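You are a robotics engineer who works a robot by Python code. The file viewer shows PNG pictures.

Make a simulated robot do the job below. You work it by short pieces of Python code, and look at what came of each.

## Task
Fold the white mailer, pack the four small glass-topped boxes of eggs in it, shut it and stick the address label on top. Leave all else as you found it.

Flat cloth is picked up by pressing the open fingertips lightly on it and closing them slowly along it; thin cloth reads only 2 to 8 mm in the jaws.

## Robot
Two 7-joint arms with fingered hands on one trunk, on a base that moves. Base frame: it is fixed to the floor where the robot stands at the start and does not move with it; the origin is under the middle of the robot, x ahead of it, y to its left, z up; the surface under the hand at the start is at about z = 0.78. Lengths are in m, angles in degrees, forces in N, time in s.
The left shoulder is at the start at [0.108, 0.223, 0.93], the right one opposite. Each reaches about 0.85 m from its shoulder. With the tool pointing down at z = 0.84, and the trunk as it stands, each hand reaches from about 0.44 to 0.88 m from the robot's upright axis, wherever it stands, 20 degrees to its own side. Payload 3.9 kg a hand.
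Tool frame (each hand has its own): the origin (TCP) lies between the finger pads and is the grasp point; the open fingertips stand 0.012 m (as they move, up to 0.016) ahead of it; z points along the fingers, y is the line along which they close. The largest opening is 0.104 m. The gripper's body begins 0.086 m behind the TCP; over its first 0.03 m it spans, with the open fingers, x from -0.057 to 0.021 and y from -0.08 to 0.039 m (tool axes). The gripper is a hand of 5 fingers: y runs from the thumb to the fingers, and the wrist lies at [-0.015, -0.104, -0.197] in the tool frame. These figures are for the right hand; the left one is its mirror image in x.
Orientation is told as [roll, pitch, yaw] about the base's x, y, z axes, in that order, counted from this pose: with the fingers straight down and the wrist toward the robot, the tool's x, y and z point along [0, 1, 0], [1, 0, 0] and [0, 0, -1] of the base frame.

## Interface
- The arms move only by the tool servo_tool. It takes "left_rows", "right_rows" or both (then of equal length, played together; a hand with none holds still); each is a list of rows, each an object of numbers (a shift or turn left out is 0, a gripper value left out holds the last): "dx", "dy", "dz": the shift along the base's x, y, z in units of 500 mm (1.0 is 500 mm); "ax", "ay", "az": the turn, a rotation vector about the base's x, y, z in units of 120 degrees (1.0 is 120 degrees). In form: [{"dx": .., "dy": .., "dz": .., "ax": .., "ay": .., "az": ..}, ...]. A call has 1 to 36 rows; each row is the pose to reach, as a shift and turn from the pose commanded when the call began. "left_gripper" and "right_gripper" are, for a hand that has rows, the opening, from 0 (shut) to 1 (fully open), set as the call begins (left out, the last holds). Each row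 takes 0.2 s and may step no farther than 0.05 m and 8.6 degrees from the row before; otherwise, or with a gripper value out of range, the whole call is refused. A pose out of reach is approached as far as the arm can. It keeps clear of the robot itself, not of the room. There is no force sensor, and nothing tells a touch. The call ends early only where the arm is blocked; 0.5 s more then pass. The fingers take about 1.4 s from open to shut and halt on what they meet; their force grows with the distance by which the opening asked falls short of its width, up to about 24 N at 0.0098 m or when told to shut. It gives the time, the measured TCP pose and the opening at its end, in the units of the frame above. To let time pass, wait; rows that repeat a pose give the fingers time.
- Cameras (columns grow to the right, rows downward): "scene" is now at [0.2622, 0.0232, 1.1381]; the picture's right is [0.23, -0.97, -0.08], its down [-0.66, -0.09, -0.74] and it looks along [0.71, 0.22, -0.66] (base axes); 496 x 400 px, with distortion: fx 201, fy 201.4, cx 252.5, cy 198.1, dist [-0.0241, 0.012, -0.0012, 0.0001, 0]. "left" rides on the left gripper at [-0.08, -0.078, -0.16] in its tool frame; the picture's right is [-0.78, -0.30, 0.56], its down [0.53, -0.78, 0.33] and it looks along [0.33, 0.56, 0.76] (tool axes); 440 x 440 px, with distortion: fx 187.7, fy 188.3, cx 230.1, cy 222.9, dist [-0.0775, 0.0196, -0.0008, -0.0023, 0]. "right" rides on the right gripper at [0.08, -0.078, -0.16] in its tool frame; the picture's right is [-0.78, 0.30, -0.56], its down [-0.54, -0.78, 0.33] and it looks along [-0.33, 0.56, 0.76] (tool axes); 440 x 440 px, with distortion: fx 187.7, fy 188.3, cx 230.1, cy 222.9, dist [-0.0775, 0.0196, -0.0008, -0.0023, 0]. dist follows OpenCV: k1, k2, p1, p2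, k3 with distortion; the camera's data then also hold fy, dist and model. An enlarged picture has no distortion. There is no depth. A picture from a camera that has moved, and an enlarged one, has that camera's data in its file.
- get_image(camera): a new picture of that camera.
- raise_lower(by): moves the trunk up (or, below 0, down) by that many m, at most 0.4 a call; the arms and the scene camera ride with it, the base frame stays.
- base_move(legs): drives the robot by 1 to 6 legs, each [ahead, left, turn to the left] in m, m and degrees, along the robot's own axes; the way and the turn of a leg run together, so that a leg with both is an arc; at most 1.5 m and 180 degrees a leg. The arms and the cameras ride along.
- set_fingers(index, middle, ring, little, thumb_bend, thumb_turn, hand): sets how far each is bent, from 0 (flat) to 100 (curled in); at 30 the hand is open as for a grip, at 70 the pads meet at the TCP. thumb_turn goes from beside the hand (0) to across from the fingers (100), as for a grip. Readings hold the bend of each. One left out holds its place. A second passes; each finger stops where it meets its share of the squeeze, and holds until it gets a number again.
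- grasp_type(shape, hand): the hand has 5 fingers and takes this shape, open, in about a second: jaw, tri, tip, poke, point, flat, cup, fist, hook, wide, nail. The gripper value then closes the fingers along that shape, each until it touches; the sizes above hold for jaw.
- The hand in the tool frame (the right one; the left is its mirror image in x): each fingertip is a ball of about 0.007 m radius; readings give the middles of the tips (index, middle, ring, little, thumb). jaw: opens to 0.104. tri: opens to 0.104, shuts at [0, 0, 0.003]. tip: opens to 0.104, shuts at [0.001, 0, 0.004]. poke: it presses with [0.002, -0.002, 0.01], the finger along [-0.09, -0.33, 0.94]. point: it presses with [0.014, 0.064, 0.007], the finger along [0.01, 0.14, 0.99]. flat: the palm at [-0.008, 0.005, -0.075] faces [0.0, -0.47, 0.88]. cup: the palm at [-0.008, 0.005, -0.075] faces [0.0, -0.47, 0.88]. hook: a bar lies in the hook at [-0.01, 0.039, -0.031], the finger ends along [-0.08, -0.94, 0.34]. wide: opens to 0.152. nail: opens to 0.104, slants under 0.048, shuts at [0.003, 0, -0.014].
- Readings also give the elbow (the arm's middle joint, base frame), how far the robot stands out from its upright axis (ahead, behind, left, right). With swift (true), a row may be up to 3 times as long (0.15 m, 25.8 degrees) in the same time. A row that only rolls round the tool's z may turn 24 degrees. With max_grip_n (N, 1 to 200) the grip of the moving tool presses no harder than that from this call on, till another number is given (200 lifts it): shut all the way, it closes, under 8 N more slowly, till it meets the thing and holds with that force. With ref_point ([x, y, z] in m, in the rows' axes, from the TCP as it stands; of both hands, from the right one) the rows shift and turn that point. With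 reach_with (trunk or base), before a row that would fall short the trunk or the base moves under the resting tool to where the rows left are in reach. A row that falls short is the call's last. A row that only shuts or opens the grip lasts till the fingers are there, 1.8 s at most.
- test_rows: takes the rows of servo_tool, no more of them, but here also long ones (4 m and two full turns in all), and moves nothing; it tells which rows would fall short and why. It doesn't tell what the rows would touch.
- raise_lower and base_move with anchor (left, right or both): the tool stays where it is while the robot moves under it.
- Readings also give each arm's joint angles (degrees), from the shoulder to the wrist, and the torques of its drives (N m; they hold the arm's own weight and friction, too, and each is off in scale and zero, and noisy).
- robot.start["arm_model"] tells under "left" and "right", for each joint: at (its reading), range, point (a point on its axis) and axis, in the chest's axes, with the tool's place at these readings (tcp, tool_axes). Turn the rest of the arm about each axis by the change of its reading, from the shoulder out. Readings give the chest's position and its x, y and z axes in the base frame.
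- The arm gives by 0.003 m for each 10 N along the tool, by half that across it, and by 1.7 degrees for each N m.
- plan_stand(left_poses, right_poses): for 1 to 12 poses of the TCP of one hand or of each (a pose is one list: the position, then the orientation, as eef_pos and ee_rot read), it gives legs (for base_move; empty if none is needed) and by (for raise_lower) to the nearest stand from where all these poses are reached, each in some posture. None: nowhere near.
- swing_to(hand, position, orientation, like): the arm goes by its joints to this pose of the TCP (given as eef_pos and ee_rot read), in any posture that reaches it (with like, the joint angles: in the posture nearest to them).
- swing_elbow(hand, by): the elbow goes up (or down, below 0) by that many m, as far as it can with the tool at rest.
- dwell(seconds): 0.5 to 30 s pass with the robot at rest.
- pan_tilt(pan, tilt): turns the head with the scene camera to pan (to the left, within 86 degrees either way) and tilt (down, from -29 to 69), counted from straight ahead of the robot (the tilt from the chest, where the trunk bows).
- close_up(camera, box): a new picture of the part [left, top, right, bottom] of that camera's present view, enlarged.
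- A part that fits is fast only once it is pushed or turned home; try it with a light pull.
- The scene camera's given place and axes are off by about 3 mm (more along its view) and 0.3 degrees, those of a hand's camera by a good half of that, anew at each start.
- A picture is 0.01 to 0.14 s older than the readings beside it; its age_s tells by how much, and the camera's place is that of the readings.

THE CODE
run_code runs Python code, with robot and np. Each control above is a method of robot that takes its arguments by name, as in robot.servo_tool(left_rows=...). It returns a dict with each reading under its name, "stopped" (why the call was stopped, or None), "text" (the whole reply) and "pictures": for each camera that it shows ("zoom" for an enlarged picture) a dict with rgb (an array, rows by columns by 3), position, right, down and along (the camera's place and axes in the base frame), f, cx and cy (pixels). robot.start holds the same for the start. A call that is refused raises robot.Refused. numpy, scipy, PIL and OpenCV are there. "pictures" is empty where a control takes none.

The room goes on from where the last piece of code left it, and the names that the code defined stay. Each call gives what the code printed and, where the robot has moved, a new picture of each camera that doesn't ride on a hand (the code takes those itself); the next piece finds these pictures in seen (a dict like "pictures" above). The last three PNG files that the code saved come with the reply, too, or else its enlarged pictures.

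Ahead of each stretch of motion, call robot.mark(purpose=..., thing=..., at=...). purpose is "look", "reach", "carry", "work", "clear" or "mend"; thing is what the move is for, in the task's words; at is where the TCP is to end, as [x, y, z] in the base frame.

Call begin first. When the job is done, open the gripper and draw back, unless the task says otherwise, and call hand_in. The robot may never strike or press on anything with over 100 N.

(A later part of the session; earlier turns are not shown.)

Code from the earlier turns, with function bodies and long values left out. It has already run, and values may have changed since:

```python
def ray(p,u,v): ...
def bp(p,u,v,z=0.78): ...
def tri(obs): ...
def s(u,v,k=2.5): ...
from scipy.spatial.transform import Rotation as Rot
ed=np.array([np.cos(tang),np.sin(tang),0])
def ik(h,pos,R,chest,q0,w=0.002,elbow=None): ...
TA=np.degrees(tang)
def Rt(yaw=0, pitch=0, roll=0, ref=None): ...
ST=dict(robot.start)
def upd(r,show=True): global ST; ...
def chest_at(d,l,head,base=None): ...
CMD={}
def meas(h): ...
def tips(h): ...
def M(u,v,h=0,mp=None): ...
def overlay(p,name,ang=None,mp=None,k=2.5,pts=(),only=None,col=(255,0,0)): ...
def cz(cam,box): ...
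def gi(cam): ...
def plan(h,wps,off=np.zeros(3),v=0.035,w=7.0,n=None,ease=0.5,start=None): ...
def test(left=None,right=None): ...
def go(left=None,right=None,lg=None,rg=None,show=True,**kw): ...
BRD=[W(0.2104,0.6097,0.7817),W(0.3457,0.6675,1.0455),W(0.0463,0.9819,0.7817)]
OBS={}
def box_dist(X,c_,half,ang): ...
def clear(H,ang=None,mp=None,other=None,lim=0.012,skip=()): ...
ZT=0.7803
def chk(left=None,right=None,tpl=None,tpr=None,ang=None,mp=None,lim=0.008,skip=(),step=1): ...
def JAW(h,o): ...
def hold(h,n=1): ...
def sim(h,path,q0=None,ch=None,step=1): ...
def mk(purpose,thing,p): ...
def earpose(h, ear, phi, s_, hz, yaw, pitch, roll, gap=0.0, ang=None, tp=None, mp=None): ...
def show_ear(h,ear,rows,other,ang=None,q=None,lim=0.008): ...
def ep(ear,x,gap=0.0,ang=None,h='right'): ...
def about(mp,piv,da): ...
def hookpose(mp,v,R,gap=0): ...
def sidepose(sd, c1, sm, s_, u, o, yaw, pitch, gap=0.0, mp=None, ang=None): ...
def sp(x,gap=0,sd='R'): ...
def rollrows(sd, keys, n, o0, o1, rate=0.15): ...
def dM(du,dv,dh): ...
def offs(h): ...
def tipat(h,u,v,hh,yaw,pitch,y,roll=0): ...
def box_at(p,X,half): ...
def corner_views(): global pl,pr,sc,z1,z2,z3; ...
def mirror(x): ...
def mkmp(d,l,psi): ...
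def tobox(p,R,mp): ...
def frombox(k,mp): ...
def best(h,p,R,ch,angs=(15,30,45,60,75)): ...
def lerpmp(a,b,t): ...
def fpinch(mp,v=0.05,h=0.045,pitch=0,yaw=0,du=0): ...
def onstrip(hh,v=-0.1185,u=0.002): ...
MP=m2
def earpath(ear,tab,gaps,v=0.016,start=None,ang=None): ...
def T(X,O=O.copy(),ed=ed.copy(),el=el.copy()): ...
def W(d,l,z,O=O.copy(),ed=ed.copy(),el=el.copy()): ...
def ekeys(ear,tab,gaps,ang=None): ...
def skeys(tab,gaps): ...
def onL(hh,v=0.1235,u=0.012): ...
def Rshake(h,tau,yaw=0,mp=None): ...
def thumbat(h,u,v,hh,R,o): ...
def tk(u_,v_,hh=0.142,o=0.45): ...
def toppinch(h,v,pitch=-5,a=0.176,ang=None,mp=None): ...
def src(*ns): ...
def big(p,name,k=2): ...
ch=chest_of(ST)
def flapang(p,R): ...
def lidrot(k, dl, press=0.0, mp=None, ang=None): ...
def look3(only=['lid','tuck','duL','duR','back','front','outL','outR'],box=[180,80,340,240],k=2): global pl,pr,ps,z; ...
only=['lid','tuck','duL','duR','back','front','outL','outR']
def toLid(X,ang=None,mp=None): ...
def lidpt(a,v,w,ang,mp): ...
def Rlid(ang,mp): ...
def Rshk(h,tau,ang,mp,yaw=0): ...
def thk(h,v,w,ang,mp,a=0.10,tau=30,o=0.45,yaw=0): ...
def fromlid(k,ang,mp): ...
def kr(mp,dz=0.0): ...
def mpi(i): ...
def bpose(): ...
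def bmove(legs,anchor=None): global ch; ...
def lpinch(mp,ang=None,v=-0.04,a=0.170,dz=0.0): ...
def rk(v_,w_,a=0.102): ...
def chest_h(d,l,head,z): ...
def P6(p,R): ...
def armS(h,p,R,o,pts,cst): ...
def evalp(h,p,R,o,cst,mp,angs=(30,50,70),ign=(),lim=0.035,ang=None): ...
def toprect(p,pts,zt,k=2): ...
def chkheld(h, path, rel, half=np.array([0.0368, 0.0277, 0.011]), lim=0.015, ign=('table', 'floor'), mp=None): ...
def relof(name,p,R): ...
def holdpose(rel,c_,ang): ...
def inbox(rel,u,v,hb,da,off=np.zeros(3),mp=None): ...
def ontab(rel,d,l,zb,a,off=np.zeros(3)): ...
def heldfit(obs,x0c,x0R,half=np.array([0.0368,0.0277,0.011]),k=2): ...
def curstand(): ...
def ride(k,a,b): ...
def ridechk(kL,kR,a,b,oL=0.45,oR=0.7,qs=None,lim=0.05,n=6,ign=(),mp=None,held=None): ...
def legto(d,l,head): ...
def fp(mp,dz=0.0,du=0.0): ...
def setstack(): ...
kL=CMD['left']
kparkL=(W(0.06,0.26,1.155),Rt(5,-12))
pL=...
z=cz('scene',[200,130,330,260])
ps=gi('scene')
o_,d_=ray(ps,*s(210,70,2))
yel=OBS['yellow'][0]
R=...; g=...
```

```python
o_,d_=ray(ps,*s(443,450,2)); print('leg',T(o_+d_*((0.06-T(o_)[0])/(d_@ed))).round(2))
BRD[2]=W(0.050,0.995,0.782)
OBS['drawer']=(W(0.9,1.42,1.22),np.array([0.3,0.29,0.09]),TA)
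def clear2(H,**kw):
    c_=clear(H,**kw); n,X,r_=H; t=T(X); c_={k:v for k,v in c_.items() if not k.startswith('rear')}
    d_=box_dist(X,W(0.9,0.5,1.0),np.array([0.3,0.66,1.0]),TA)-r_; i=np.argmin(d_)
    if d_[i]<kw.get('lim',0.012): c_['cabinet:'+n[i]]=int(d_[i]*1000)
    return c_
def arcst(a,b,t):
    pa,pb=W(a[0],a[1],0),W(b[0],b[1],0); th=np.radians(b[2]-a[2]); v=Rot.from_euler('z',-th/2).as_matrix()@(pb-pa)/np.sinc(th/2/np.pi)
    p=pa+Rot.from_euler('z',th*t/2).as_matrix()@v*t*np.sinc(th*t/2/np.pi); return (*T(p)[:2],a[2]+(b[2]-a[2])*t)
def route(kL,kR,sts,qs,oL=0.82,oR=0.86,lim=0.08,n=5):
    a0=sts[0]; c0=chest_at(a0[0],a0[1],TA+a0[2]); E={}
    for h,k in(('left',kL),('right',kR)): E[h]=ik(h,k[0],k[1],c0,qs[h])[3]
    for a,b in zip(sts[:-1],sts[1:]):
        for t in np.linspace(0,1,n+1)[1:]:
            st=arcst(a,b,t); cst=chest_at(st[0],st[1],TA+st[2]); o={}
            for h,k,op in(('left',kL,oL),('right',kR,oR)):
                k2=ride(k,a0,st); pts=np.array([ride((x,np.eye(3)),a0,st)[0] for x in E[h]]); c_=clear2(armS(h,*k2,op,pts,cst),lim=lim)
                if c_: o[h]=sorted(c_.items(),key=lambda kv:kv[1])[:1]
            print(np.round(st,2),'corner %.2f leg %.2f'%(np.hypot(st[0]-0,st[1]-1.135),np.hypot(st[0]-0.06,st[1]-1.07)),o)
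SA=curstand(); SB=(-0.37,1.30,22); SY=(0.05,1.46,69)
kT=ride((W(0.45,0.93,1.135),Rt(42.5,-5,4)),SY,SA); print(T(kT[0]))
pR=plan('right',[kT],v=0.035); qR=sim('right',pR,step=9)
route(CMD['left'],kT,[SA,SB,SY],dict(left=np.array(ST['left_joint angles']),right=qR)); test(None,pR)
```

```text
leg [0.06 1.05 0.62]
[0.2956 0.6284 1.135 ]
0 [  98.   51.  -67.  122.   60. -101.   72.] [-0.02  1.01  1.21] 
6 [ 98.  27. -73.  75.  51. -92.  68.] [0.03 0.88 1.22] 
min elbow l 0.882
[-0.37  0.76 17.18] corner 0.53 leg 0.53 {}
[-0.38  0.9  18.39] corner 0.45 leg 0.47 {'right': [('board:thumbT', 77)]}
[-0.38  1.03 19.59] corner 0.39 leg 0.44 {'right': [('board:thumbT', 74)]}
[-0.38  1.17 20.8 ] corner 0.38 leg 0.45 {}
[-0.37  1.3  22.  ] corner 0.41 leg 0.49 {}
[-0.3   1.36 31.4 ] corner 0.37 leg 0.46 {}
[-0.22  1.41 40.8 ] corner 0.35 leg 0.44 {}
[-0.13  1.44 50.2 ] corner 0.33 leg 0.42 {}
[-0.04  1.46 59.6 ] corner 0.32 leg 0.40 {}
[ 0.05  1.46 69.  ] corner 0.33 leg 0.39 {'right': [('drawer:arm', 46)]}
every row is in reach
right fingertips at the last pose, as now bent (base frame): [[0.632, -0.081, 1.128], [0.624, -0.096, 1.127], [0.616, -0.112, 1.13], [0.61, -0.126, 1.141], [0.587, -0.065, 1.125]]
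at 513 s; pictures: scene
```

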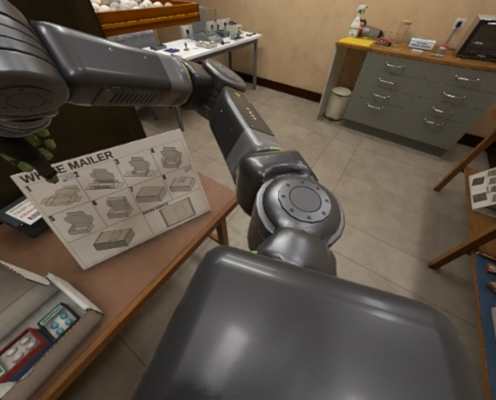

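```python
SY=(0.035,1.45,66)
kT=ride((W(0.45,0.935,1.135),Rt(42.5,-5,4)),SY,SA); print(T(kT[0]))
pR=plan('right',[kT],v=0.035)
gY=np.r_[(yel+0.005*Rt(42.5)[:,0])[:2],ZT+0.017]
mk('reach','yellow box of eggs',gY)
r=go(None,pR,rg=0.86)
r=upd(robot.pan_tilt(pan=-5,tilt=42),False)
r=bmove([legto(*SB)])
ps=gi('scene'); big(ps,'a.png',2); pr=gi('right'); big(pr,'b.png',2)
```

```text
[0.2929 0.6148 1.135 ]
left T [0.0521 0.2604 1.1547] err mm [-7.7  1.9 -0.3] deg [0.  1.  0.2] w 0.0857 elb [-0.31  0.09  1.2 ] q [ 94  59 -64 113  69 -79  42]
right T [0.2856 0.6186 1.1295] err mm [-8.  -1.5 -5.5] deg [0.2 0.9 0.3] w 0.0901 elb [0.03 0.88 1.22] q [ 97  28 -73  78  52 -92  67]
t 515.7 
left T [0.0118 0.8793 1.1538] err mm [-7.9  0.9 -1.2] deg [-0.1  1.2  0.2] w 0.0857 elb [-0.37  0.75  1.2 ] q [ 94  59 -64 113  69 -79  42]
right T [0.2817 1.2108 1.1298] err mm [-7.1 -1.9 -5.2] deg [0.2 0.9 0.3] w 0.0901 elb [0.06 1.5  1.21] q [ 97  28 -72  78  52 -92  67]
t 521.3 
base T [-0.3757  1.2887] head rel 21.6 stopped None
at 521 s; pictures: scene, a.png, b.png
```

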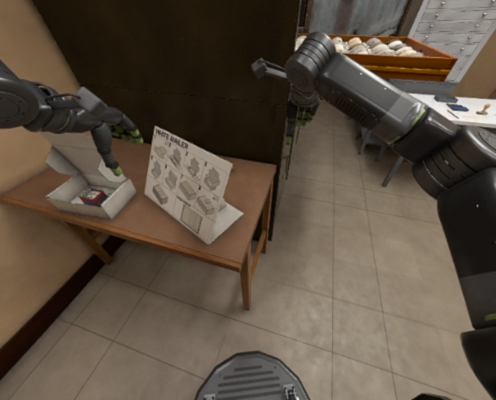

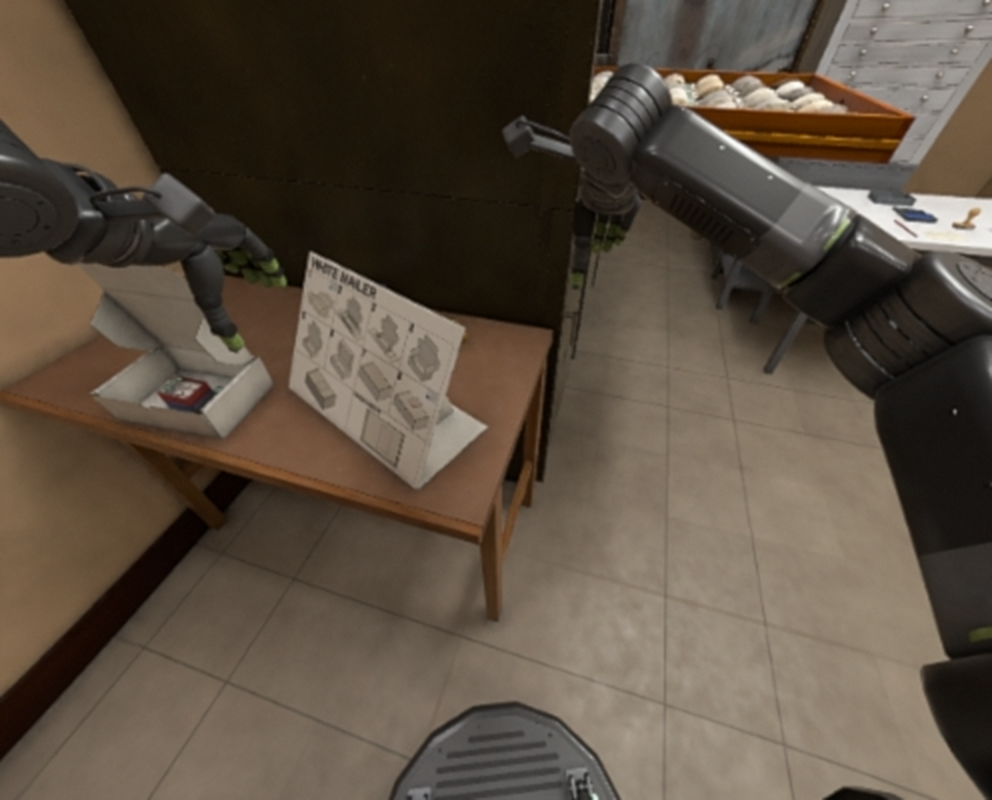

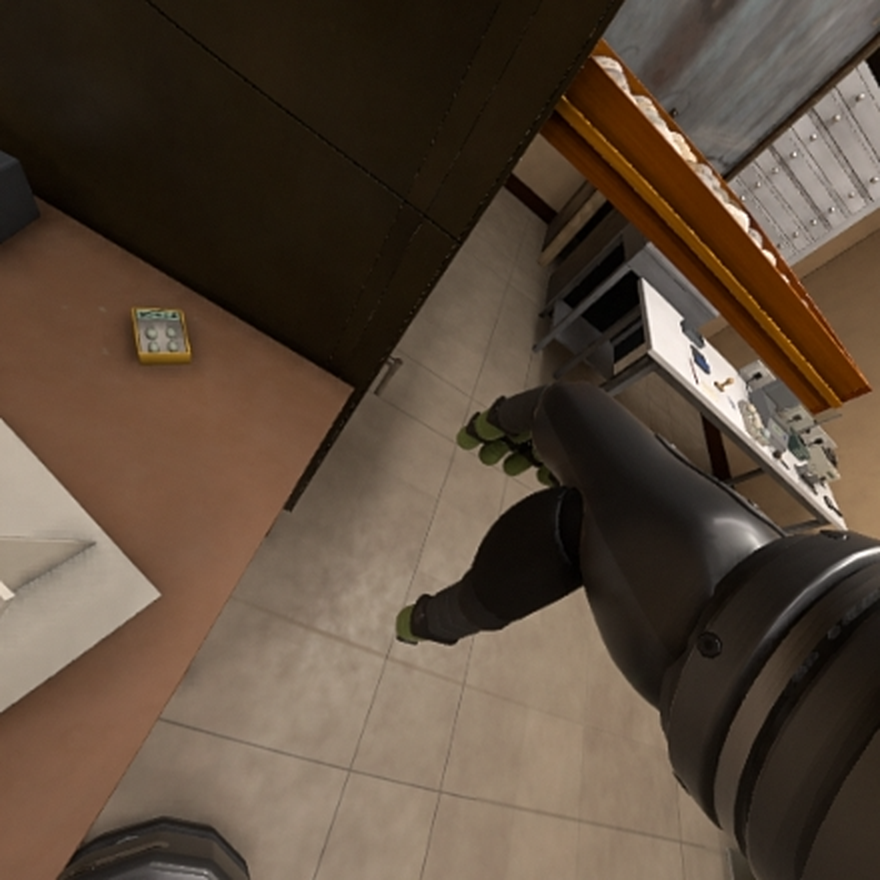

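```python
X,e=tri([(ps,*s(915,116,2)),(pr,*s(872,391,2))]); print('drawer corner',T(X).round(3),e)
print('leg foot',T(bp(ps,*s(493,619,2),z=0)).round(3),'table corner',T(bp(ps,*s(483,528,2),z=ZT)).round(3),'easel corner',T(bp(ps,*s(487,428,2),z=ZT)).round(3),T(bp(pr,*s(161,595,2),z=ZT)).round(3))
b,Rb=bpose()
for zb in(0.1,0.25): print('base outline',zb,[(Rb.T@(bp(ps,*s(*q,2),z=zb)-b))[:2].round(2) for q in[(516,702),(440,728),(392,795),(590,750),(620,797)]])
zz=cz('right',[55,140,110,195]); zY3=zz; big(zz,'a.png',2)
SB=curstand(); route(CMD['left'],CMD['right'],[SB,SY],{h:np.array(ST[h+'_joint angles']) for h in('left','right')},lim=0.1)
```

```text
drawer corner [0.642 1.67  1.272] [0.0006, 0.0006]
leg foot [ 0.106  1.105 -0.   ] table corner [0.016 1.132 0.78 ] easel corner [0.225 1.07  0.78 ] [0.226 1.072 0.78 ]
base outline 0.1 [array([ 0.28, -0.05]), array([0.24, 0.14]), array([0.13, 0.25]), array([ 0.17, -0.22]), array([ 0.08, -0.27])]
base outline 0.25 [array([ 0.26, -0.05]), array([0.23, 0.13]), array([0.13, 0.22]), array([ 0.16, -0.2 ]), array([ 0.08, -0.24])]
[-0.31  1.35 30.46] corner 0.37 leg 0.46 {}
[-0.23  1.39 39.35] corner 0.34 leg 0.43 {}
[-0.14  1.42 48.23] corner 0.32 leg 0.41 {}
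[-0.06  1.44 57.12] corner 0.31 leg 0.39 {'right': [('cabinet:littleT', 89)]}
[ 0.04  1.45 66.  ] corner 0.32 leg 0.38 {'right': [('drawer:arm', 51)]}
at 521 s; pictures: a.png
```

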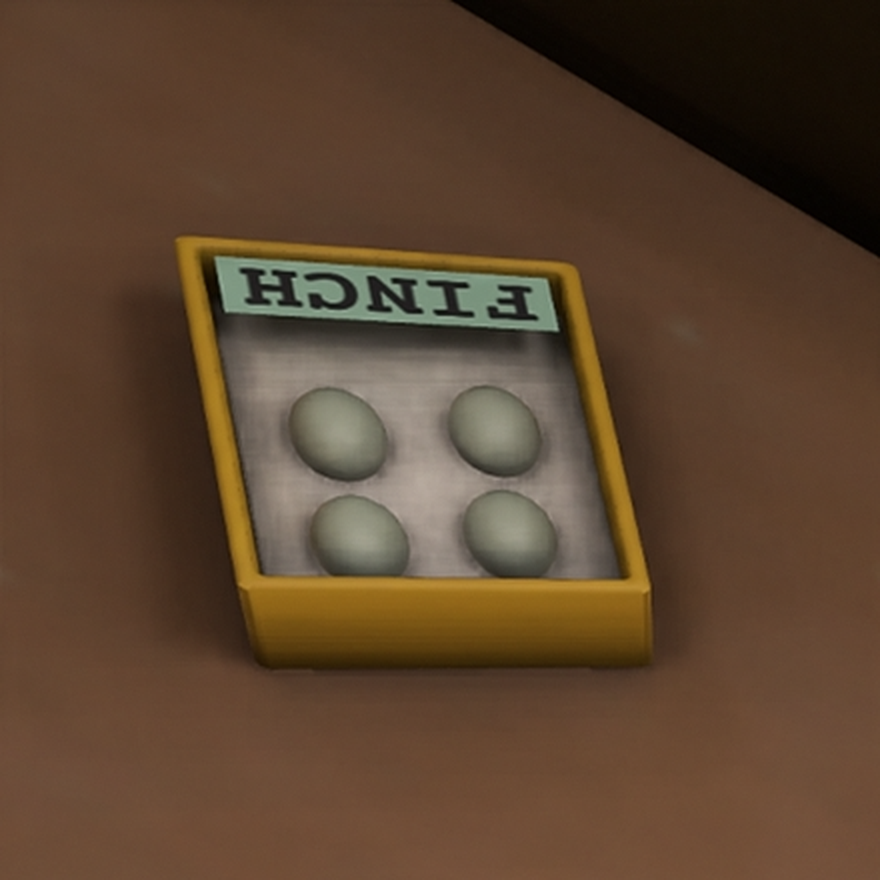

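```python
XY=toprect(zY3,[(175,235),(580,263),(651,586),(240,586)],ZT+0.022)
OBS['drawer']=(W(0.94,1.42,1.22),np.array([0.3,0.26,0.07]),TA)
SY=(0.045,1.458,67)
mk('reach','yellow box of eggs',gY)
r=bmove([legto(*SY)])
ps=gi('scene'); pr=gi('right'); zz=cz('right',box_at(pr,yel,35)); big(zz,'a.png',2); big(pr,'b.png',2); z=cz('scene',box_at(ps,yel,25)); big(z,'c.png',2)
```

```text
[[0.5043, 0.8424], [0.5425, 0.8838], [0.4887, 0.9323], [0.4504, 0.8917]] len [0.0563 0.0725 0.0558 0.0731] ang [ -47.3 -138.   133.4   42.5] centre [0.4965 0.8875 0.8023]
left T [0.0257 0.8885 1.1544] err mm [-6.3 -5.  -0.6] deg [-0.8  0.8  0.2] w 0.0857 elb [-0.33  1.07  1.2 ] q [ 94  59 -64 113  69 -79  42]
right T [0.4518 0.93   1.1303] err mm [-3.6 -6.4 -4.7] deg [-0.5  0.7  0.3] w 0.0901 elb [0.5  1.3  1.21] q [ 97  28 -72  78  52 -92  67]
t 524.6 
base T [0.0468 1.4446] head rel 66.9 stopped None
at 525 s; pictures: scene, a.png, b.png, c.png
```

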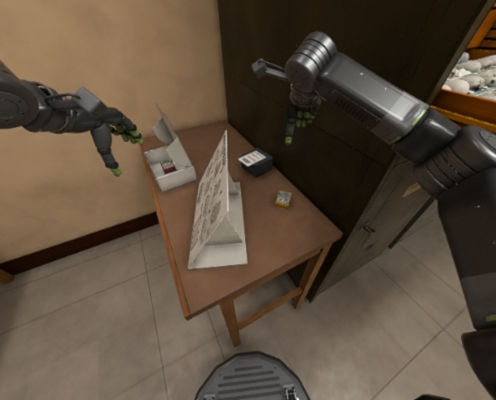

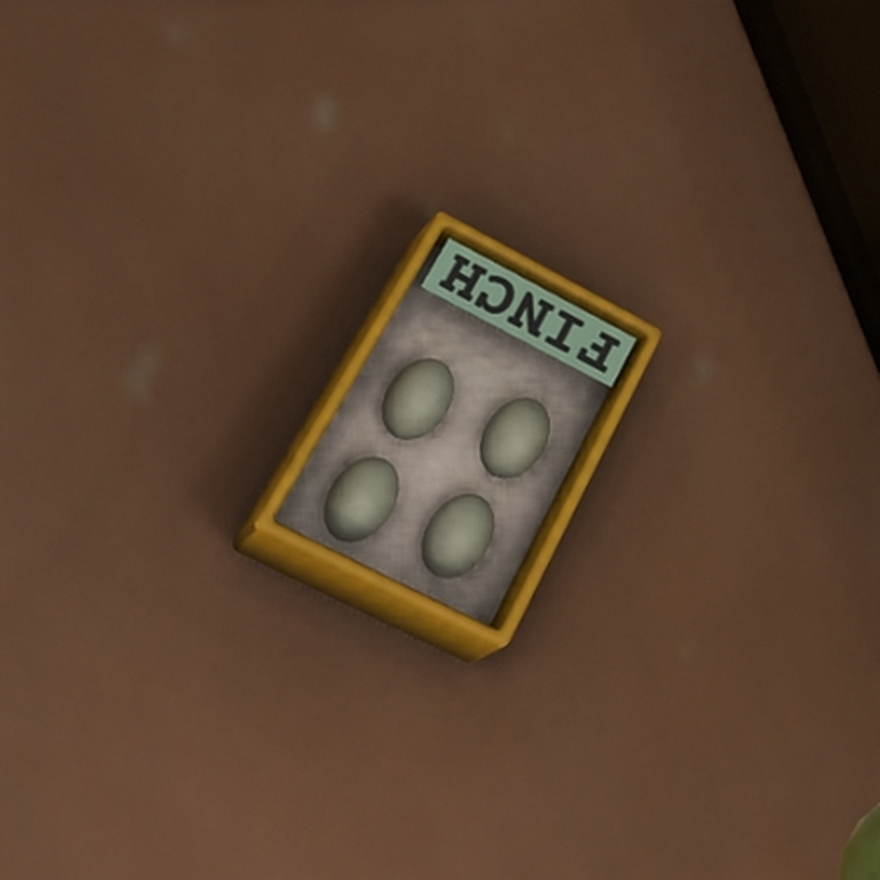

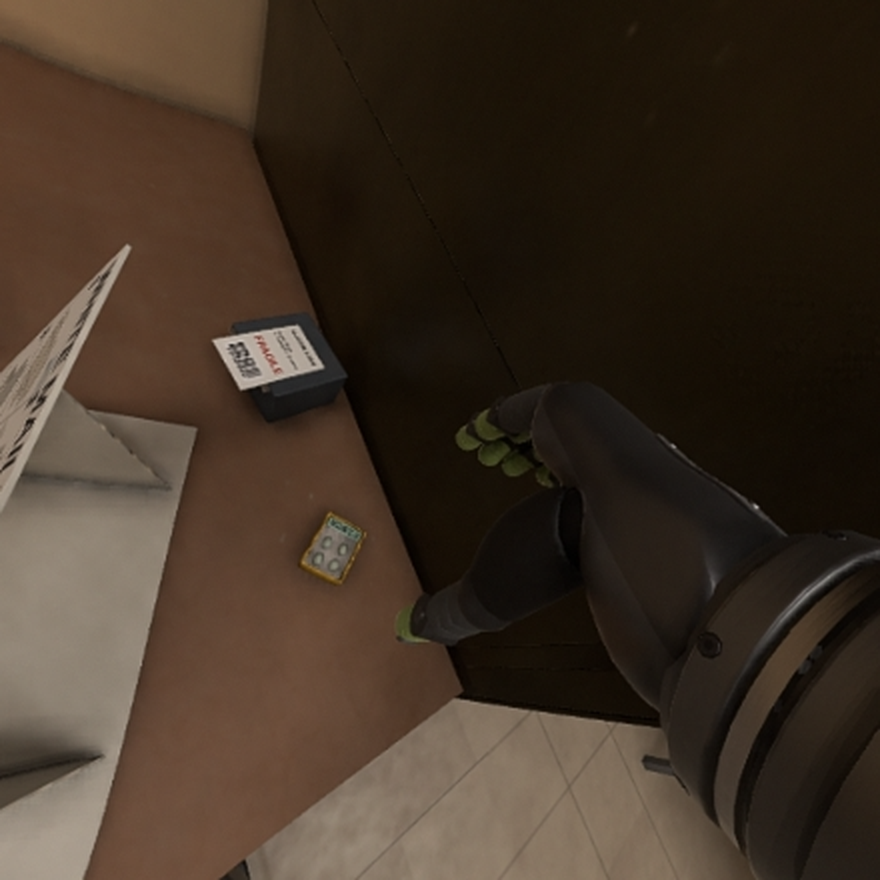

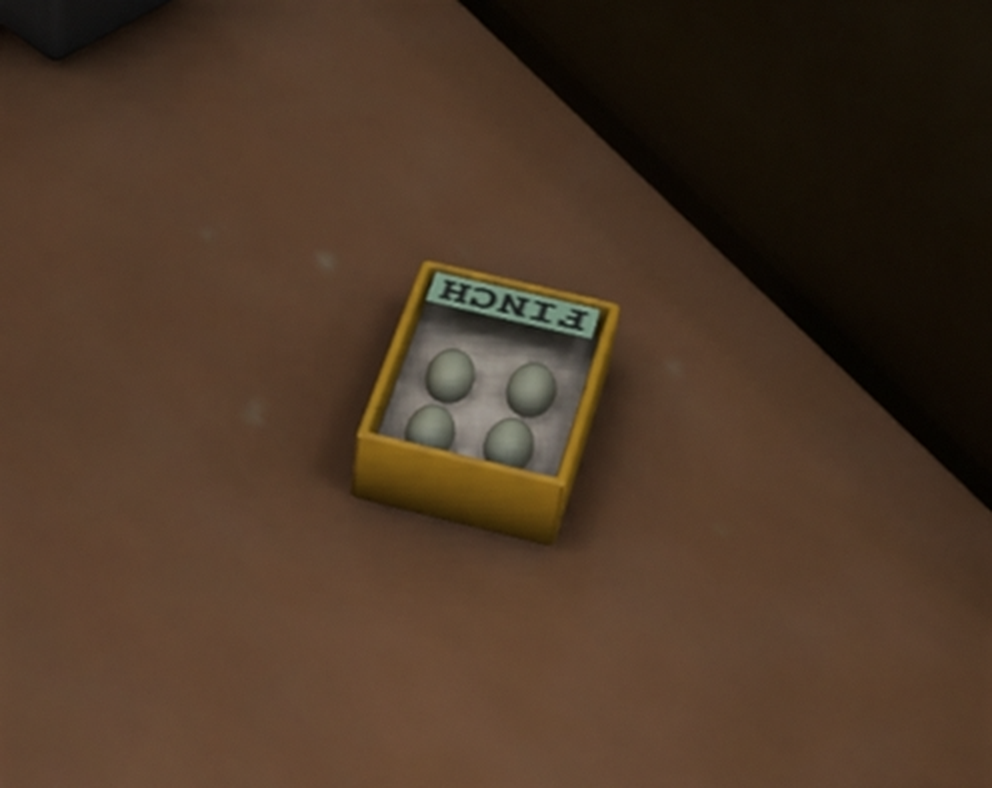

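```python
zLab8=cz('right',[95,145,185,215]); zLab9=cz('scene',[232,140,280,182]); zSide=cz('scene',[130,95,210,195])
XY=toprect(zz,[(440,209),(663,331),(508,645),(258,524)],ZT+0.022); XY2=toprect(z,[(425,260),(620,303),(567,485),(358,434)],ZT+0.022)
cY=np.r_[XY.mean(0)[:2],0.7914]; OBS['yellow']=(cY,np.array([0.0366,0.0278,0.011]),TA+42.6); yel=cY
RY=Rt(42.6,-2,7); gY=np.r_[(yel+0.006*Rt(42.6)[:,0])[:2],ZT+0.0165]
off=np.array([0.003,0.007,0.003])
pR=plan('right',[(gY+off+np.array([0,0,0.12]),RY),(gY+off+np.array([0,0,0.04]),RY)],v=0.042)
q=np.array(ST['right_joint angles'])
for k in pR+[(gY,RY)]:
    q,e,er,pts=ik('right',*k,ch,q); c_=clear2(armS('right',*k,0.86,pts,ch),lim=0.05); print(q.round(0),round(e,3),sorted([(a,b) for a,b in c_.items() if not a.startswith(('table',))],key=lambda kv:kv[1])[:3])
test(None,pR+[(gY+off,RY)]); big(zLab8,'a.png',2); big(zLab9,'b.png',2); big(zSide,'c.png',2)
```

```text
[[0.5042, 0.8443], [0.5415, 0.8854], [0.4883, 0.9346], [0.4509, 0.8941]] len [0.0555 0.0725 0.0552 0.0729] ang [ -47.7 -137.2  132.7   43.1] centre [0.4962 0.8896 0.8023]
[[0.5049, 0.841], [0.5425, 0.8811], [0.4888, 0.9313], [0.451, 0.8899]] len [0.055  0.0734 0.0561 0.0727] ang [ -46.9 -136.9  132.4   42.2] centre [0.4968 0.8858 0.8023]
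[ 95.  27. -73.  75.  50. -89.  67.] 0.0 []
[ 92.  27. -74.  74.  49. -85.  68.] 0.0 []
[ 89.  27. -75.  73.  47. -81.  69.] 0.0 []
[ 85.  27. -76.  70.  46. -77.  69.] 0.0 [('cabinet:littleT', 49)]
[ 82.  26. -77.  66.  45. -72.  69.] 0.0 [('cabinet:littleT', 42)]
[ 80.  24. -77.  61.  44. -67.  69.] 0.0 [('cabinet:littleT', 35)]
[ 77.  23. -78.  57.  42. -63.  69.] 0.0 [('cabinet:littleT', 32)]
[ 74.  21. -79.  54.  41. -59.  70.] 0.0 [('cabinet:littleT', 32), ('yellow:thumbT', 45), ('yellow:middleT', 50)]
[ 72.  20. -80.  52.  40. -57.  70.] 0.0 [('yellow:thumbT', 26), ('cabinet:littleT', 32), ('yellow:middleT', 33)]
[ 69.  19. -81.  49.  37. -52.  72.] 0.0 [('yellow:thumb', 6), ('yellow:index', 7), ('yellow:indexT', 8)]
every row is in reach
right fingertips at the last pose, as now bent (base frame): [[0.773, -0.348, 0.793], [0.781, -0.364, 0.791], [0.788, -0.379, 0.793], [0.792, -0.394, 0.806], [0.681, -0.4, 0.791]]
at 525 s; pictures: scene, a.png, b.png, c.png
```

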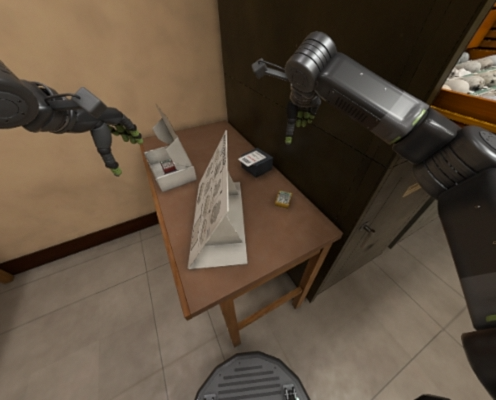

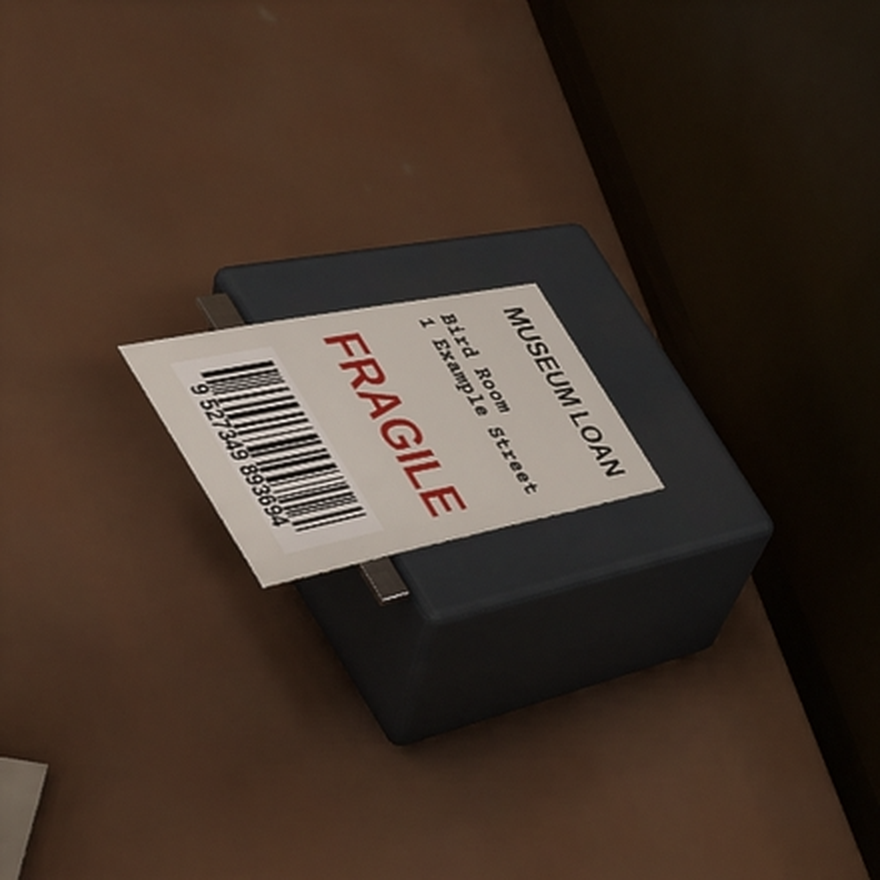

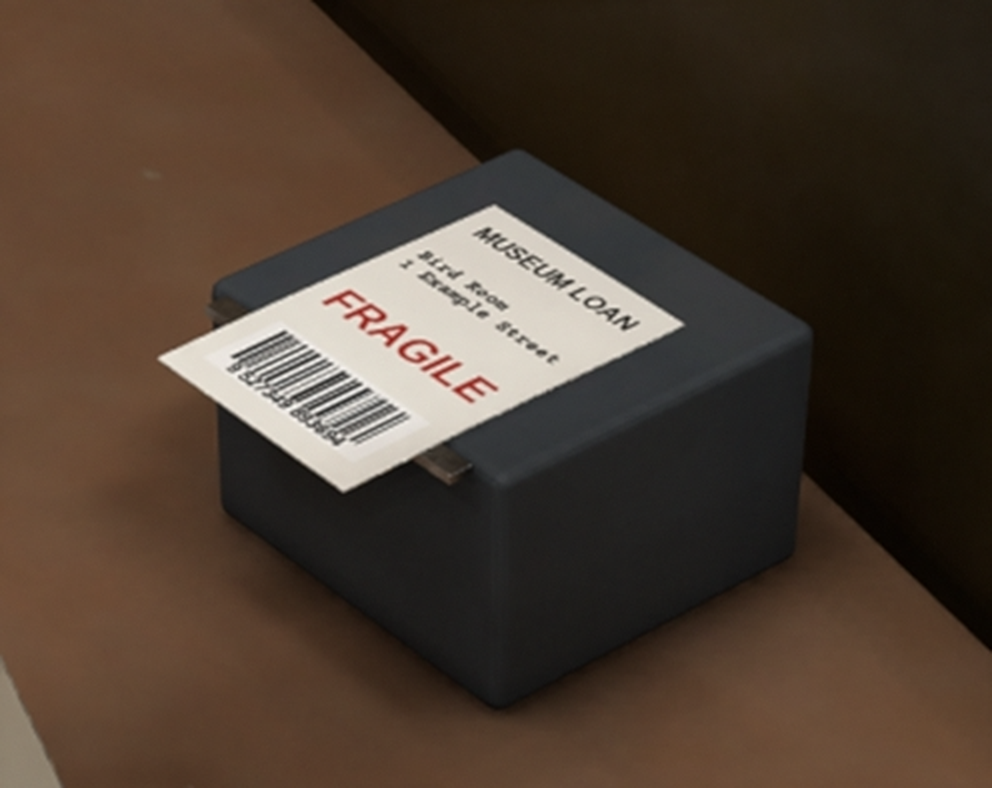

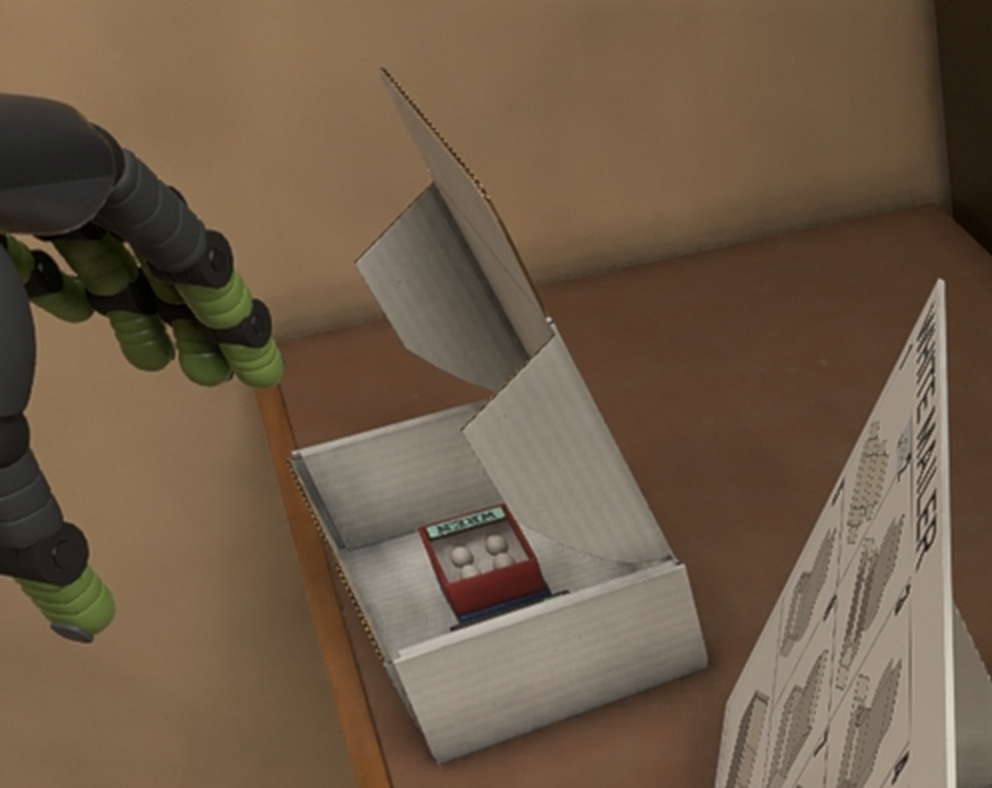

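```python
cY=np.r_[(0.7*XY.mean(0)+0.3*XY2.mean(0))[:2],0.7914]; OBS['yellow']=(cY,np.array([0.0366,0.0278,0.011]),TA+42.6); yel=cY
gY=np.r_[(yel+0.006*Rt(42.6)[:,0])[:2],ZT+0.0165]
pR=plan('right',[(gY+off+np.array([0,0,0.12]),RY),(gY+off+np.array([0,0,0.04]),RY)],v=0.042)
r=go(None,pR); off=CMD['right'][0]-meas('right')[0]; print(off)
zz=cz('right',[130,180,330,380]); big(zz,'a.png',2)
pR=[(gY+off+np.array([0,0,dz]),RY) for dz in(0.03,0.017,0.006,0.0)]
r=go(None,pR)
print('err',((meas('right')[0]-gY)*1000).round(1),(tips('right')[:,2]-ZT).round(4))
zz=cz('right',[130,170,310,350]); big(zz,'b.png',2)
```

```text
left T [0.0242 0.8883 1.1543] err mm [-7.6 -4.4 -0.7] deg [-0.7  0.7  0.3] w 0.0857 elb [-0.33  1.07  1.2 ] q [ 94  59 -64 113  69 -79  42]
right T [0.4924 0.8861 0.8333] err mm [-3.5 -9.  -6.5] deg [-0.6  0.7  0.3] w 0.0901 elb [0.47 1.29 1.08] q [ 71  22 -78  55  39 -58  70]
t 526.7 
[0.0035 0.009  0.0065]
left T [0.0242 0.8882 1.1543] err mm [-7.6 -4.3 -0.7] deg [-0.7  0.7  0.3] w 0.0857 elb [-0.33  1.07  1.2 ] q [ 94  59 -64 113  69 -79  42]
right T [0.4902 0.8833 0.7984] err mm [-5.3 -7.7 -4.9] deg [-0.5  0.6  0.3] w 0.0901 elb [0.45 1.28 1.06] q [ 69  19 -80  49  38 -53  71]
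t 527.9 
err [-1.8  1.3  1.6] [0.0162 0.014  0.0163 0.029  0.0145]
at 528 s; pictures: scene, a.png, b.png
```

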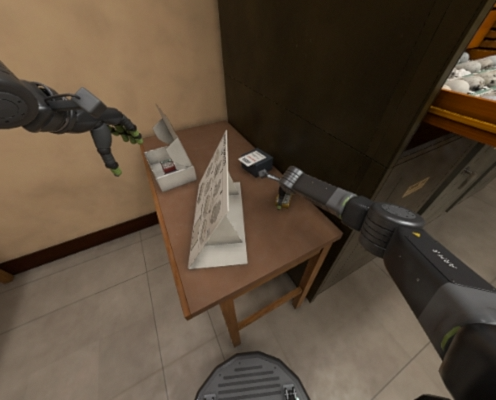

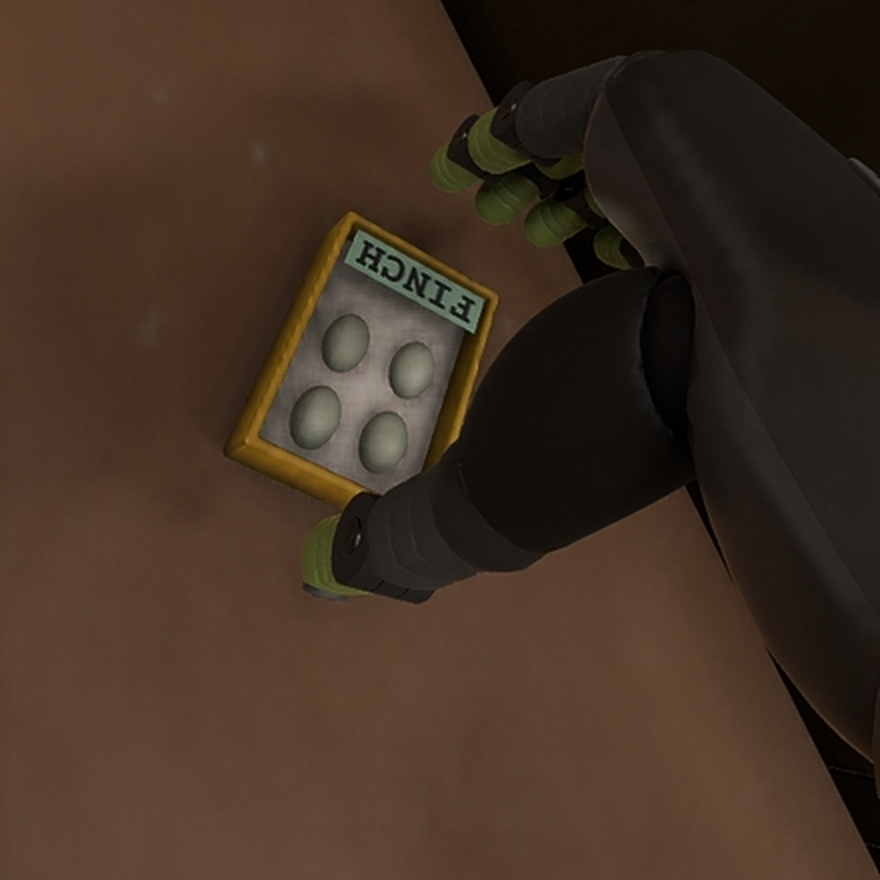

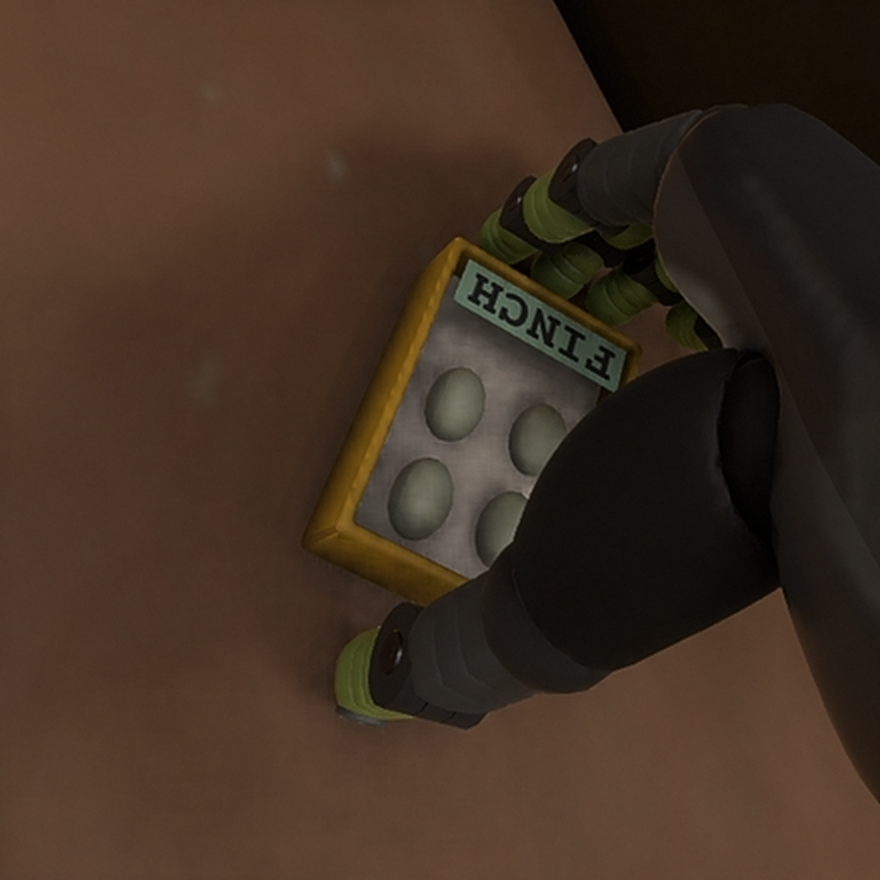

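```python
kR=CMD['right']
mk('reach','yellow box of eggs',gY)
r=go(None,[(kR[0]+np.array([0.001,-0.001,-0.004]),kR[1])]*4,rg=0.60,max_grip_n=10)
w_=ST['right_grip_width']; print(ST['right_fingertips'],(tips('right')[:,2]-ZT).round(4))
zz=cz('right',[130,170,310,350]); big(zz,'a.png',2)
if 0.066<w_<0.078:
    zY0=zz; pY0=meas('right'); OBS.pop('yellow')
    kR=CMD['right']; kl=(W(0.44,0.925,1.125),kR[1])
    pR=plan('right',[(kR[0]+W(-0.004,0.003,0.04)-W(0,0,0),kR[1]),kl],v=0.04,w=6)
    mk('carry','yellow box of eggs',M(0,0.076,0.015))
    r=go(None,pR)
    zz=cz('right',[130,170,310,350]); big(zz,'b.png',2)
    SY=curstand(); SB=(-0.38,1.27,20); SA=(-0.37,0.62,14)
    route(CMD['left'],CMD['right'],[SY,SB,SA],{h:np.array(ST[h+'_joint angles']) for h in('left','right')},lim=0.08,oR=0.68)
```

```text
left T [0.0242 0.8883 1.1543] err mm [-7.6 -4.4 -0.7] deg [-0.7  0.7  0.3] w 0.0857 elb [-0.33  1.07  1.2 ] q [ 94  59 -64 113  69 -79  42]
right T [0.4925 0.8818 0.7941] err mm [-3.7 -5.9 -5.2] deg [-0.5  0.6  0.3] w 0.0693 elb [0.45 1.28 1.06] q [ 69  19 -80  48  38 -52  71]
t 529.1 
[[0.0061, 0.0428, 0.004], [-0.011, 0.0423, 0.0034], [-0.0284, 0.042, 0.0], [-0.0422, 0.0388, -0.0115], [0.0007, -0.042, 0.0034]] [0.0114 0.01   0.0113 0.021  0.0096]
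left T [0.0242 0.8881 1.1541] err mm [-7.6 -4.2 -0.9] deg [-0.8  0.8  0.3] w 0.0857 elb [-0.33  1.07  1.2 ] q [ 94  59 -64 113  69 -79  42]
right T [0.4366 0.9328 1.1208] err mm [-5.5 -6.5 -4.2] deg [-0.5  0.6  0.3] w 0.0674 elb [0.5  1.3  1.21] q [ 95  28 -70  79  53 -93  70]
t 531.6 
[-0.05  1.44 57.5 ] corner 0.31 leg 0.38 {}
[-0.14  1.42 48.13] corner 0.32 leg 0.40 {}
[-0.23  1.38 38.75] corner 0.34 leg 0.42 {}
[-0.31  1.33 29.38] corner 0.37 leg 0.45 {}
[-0.38  1.27 20.  ] corner 0.40 leg 0.48 {}
[-0.38  1.14 18.8 ] corner 0.38 leg 0.45 {'right': [('board:thumbT', 78)]}
[-0.38  1.01 17.6 ] corner 0.40 leg 0.45 {'right': [('board:thumbT', 65)]}
[-0.38  0.88 16.4 ] corner 0.46 leg 0.48 {'right': [('board:thumbT', 76)]}
[-0.38  0.75 15.2 ] corner 0.54 leg 0.54 {'right': [('board:middleT', 67)]}
[-0.37  0.62 14.  ] corner 0.63 leg 0.62 {'left': [('wall:arm', 30)], 'right': [('board:ringT', 74)]}
at 532 s; pictures: scene, a.png, b.png
```

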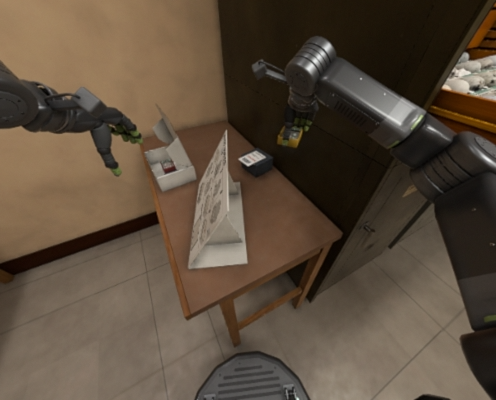

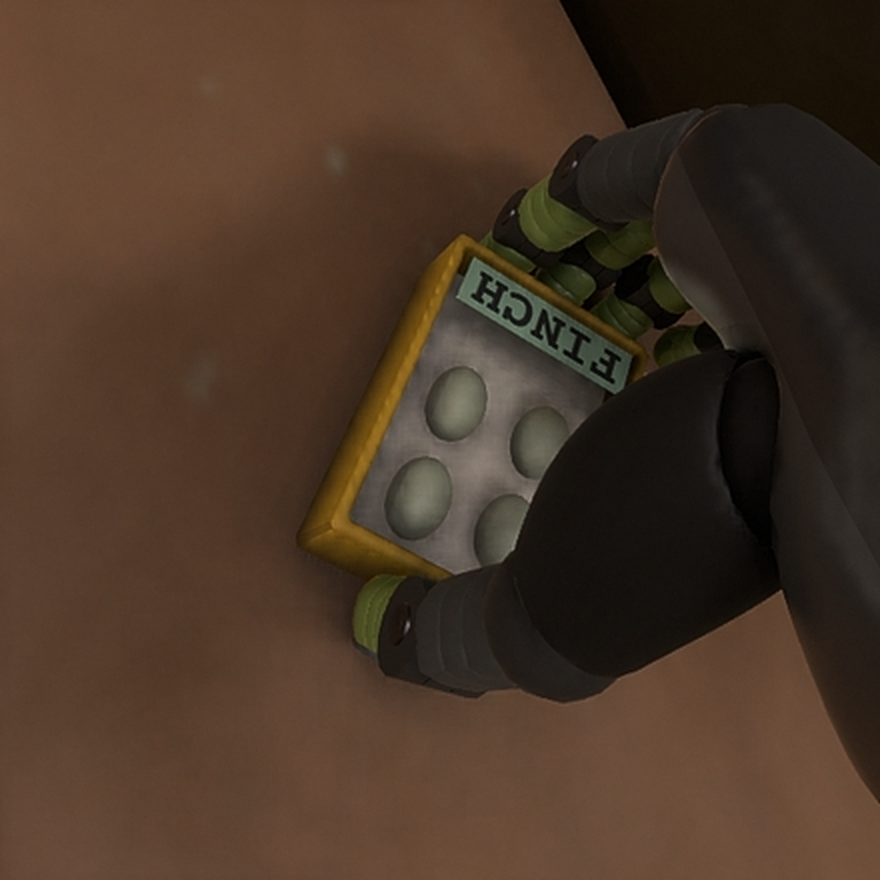

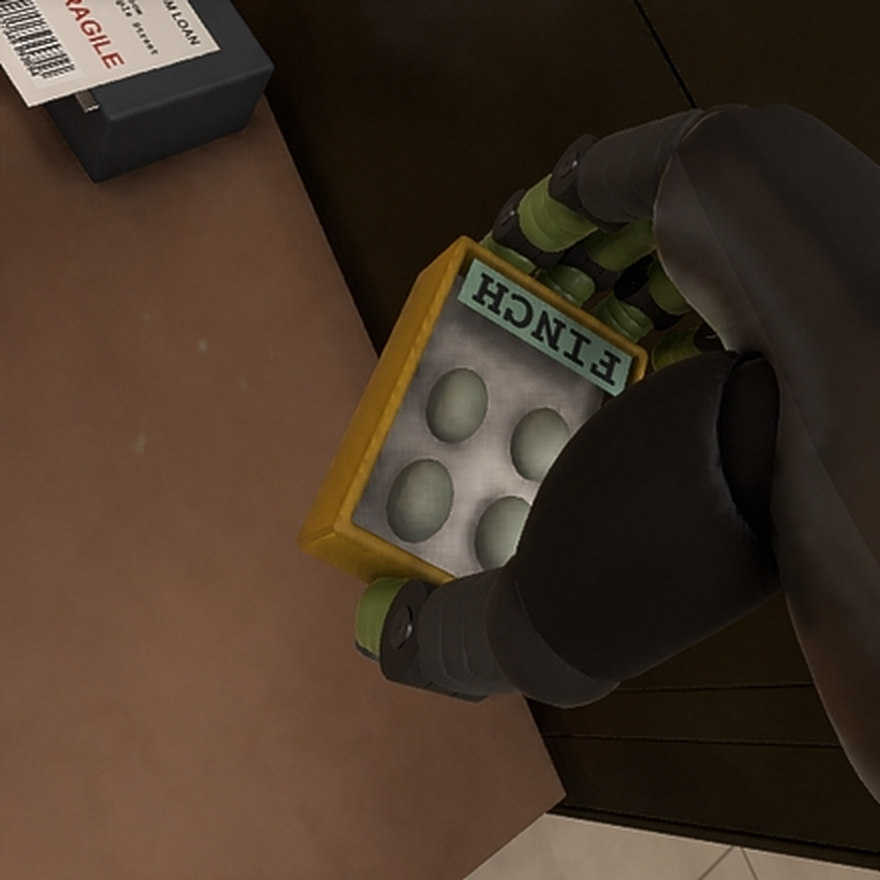

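```python
X=np.array([bp(zY0,*s(*q,2),z=ZT+0.022) for q in [(462,233),(645,352),(331,524)]]); t=T(X); e=t[0]-t[2]; aY=np.degrees(np.arctan2(-e[1],e[0])); cY=np.r_[((X[1]+X[2])/2)[:2],0.7914]; print(T(cY),aY)
relY=(pY0[1].T@(cY-pY0[0]),pY0[1].T@Rot.from_euler('z',TA+aY,degrees=True).as_matrix()); print(relY[0])
def legab(a,b):
    x=Rot.from_euler('z',-(TA+a[2]),degrees=True).as_matrix()@(W(b[0],b[1],0)-W(a[0],a[1],0)); th=np.radians(b[2]-a[2])
    x=Rot.from_euler('z',-th/2).as_matrix()@x/np.sinc(th/2/np.pi); return [round(float(x[0]),4),round(float(x[1]),4),round(float(b[2]-a[2]),2)]
SA=(-0.36,0.655,14); legs=[legab(SY,SB),legab(SB,SA)]; print(legs)
mk('carry','yellow box of eggs',M(0,0.076,0.015))
r=bmove(legs)
r=upd(robot.pan_tilt(pan=14,tilt=50),False)
ps=gi('scene'); z=cz('scene',box_at(ps,M(0.02,0,0.1),65)); overlay(z,'a.png',k=2,only=only)
zz=cz('right',[130,170,310,350]); big(zz,'b.png',2)
```

```text
[0.4965 0.8868 0.7914] 41.02666695586222
[-0.0067 -0.0006  0.0019]
[[-0.1952, 0.4321, -46.88], [0.199, 0.5825, -6.0]]
left T [0.0717 0.3102 1.1543] err mm [-7.9  3.5 -0.7] deg [-0.   1.1  0.3] w 0.0857 elb [-0.28  0.14  1.2 ] q [ 94  59 -64 113  69 -79  42]
right T [0.2879 0.6657 1.1198] err mm [-8.5  0.4 -5.2] deg [0.2 0.8 0.3] w 0.0677 elb [0.04 0.94 1.21] q [ 95  28 -70  79  53 -93  70]
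t 538.1 
base T [-0.3602  0.6646] head rel 14.5 stopped None
at 539 s; pictures: scene, a.png, b.png
```

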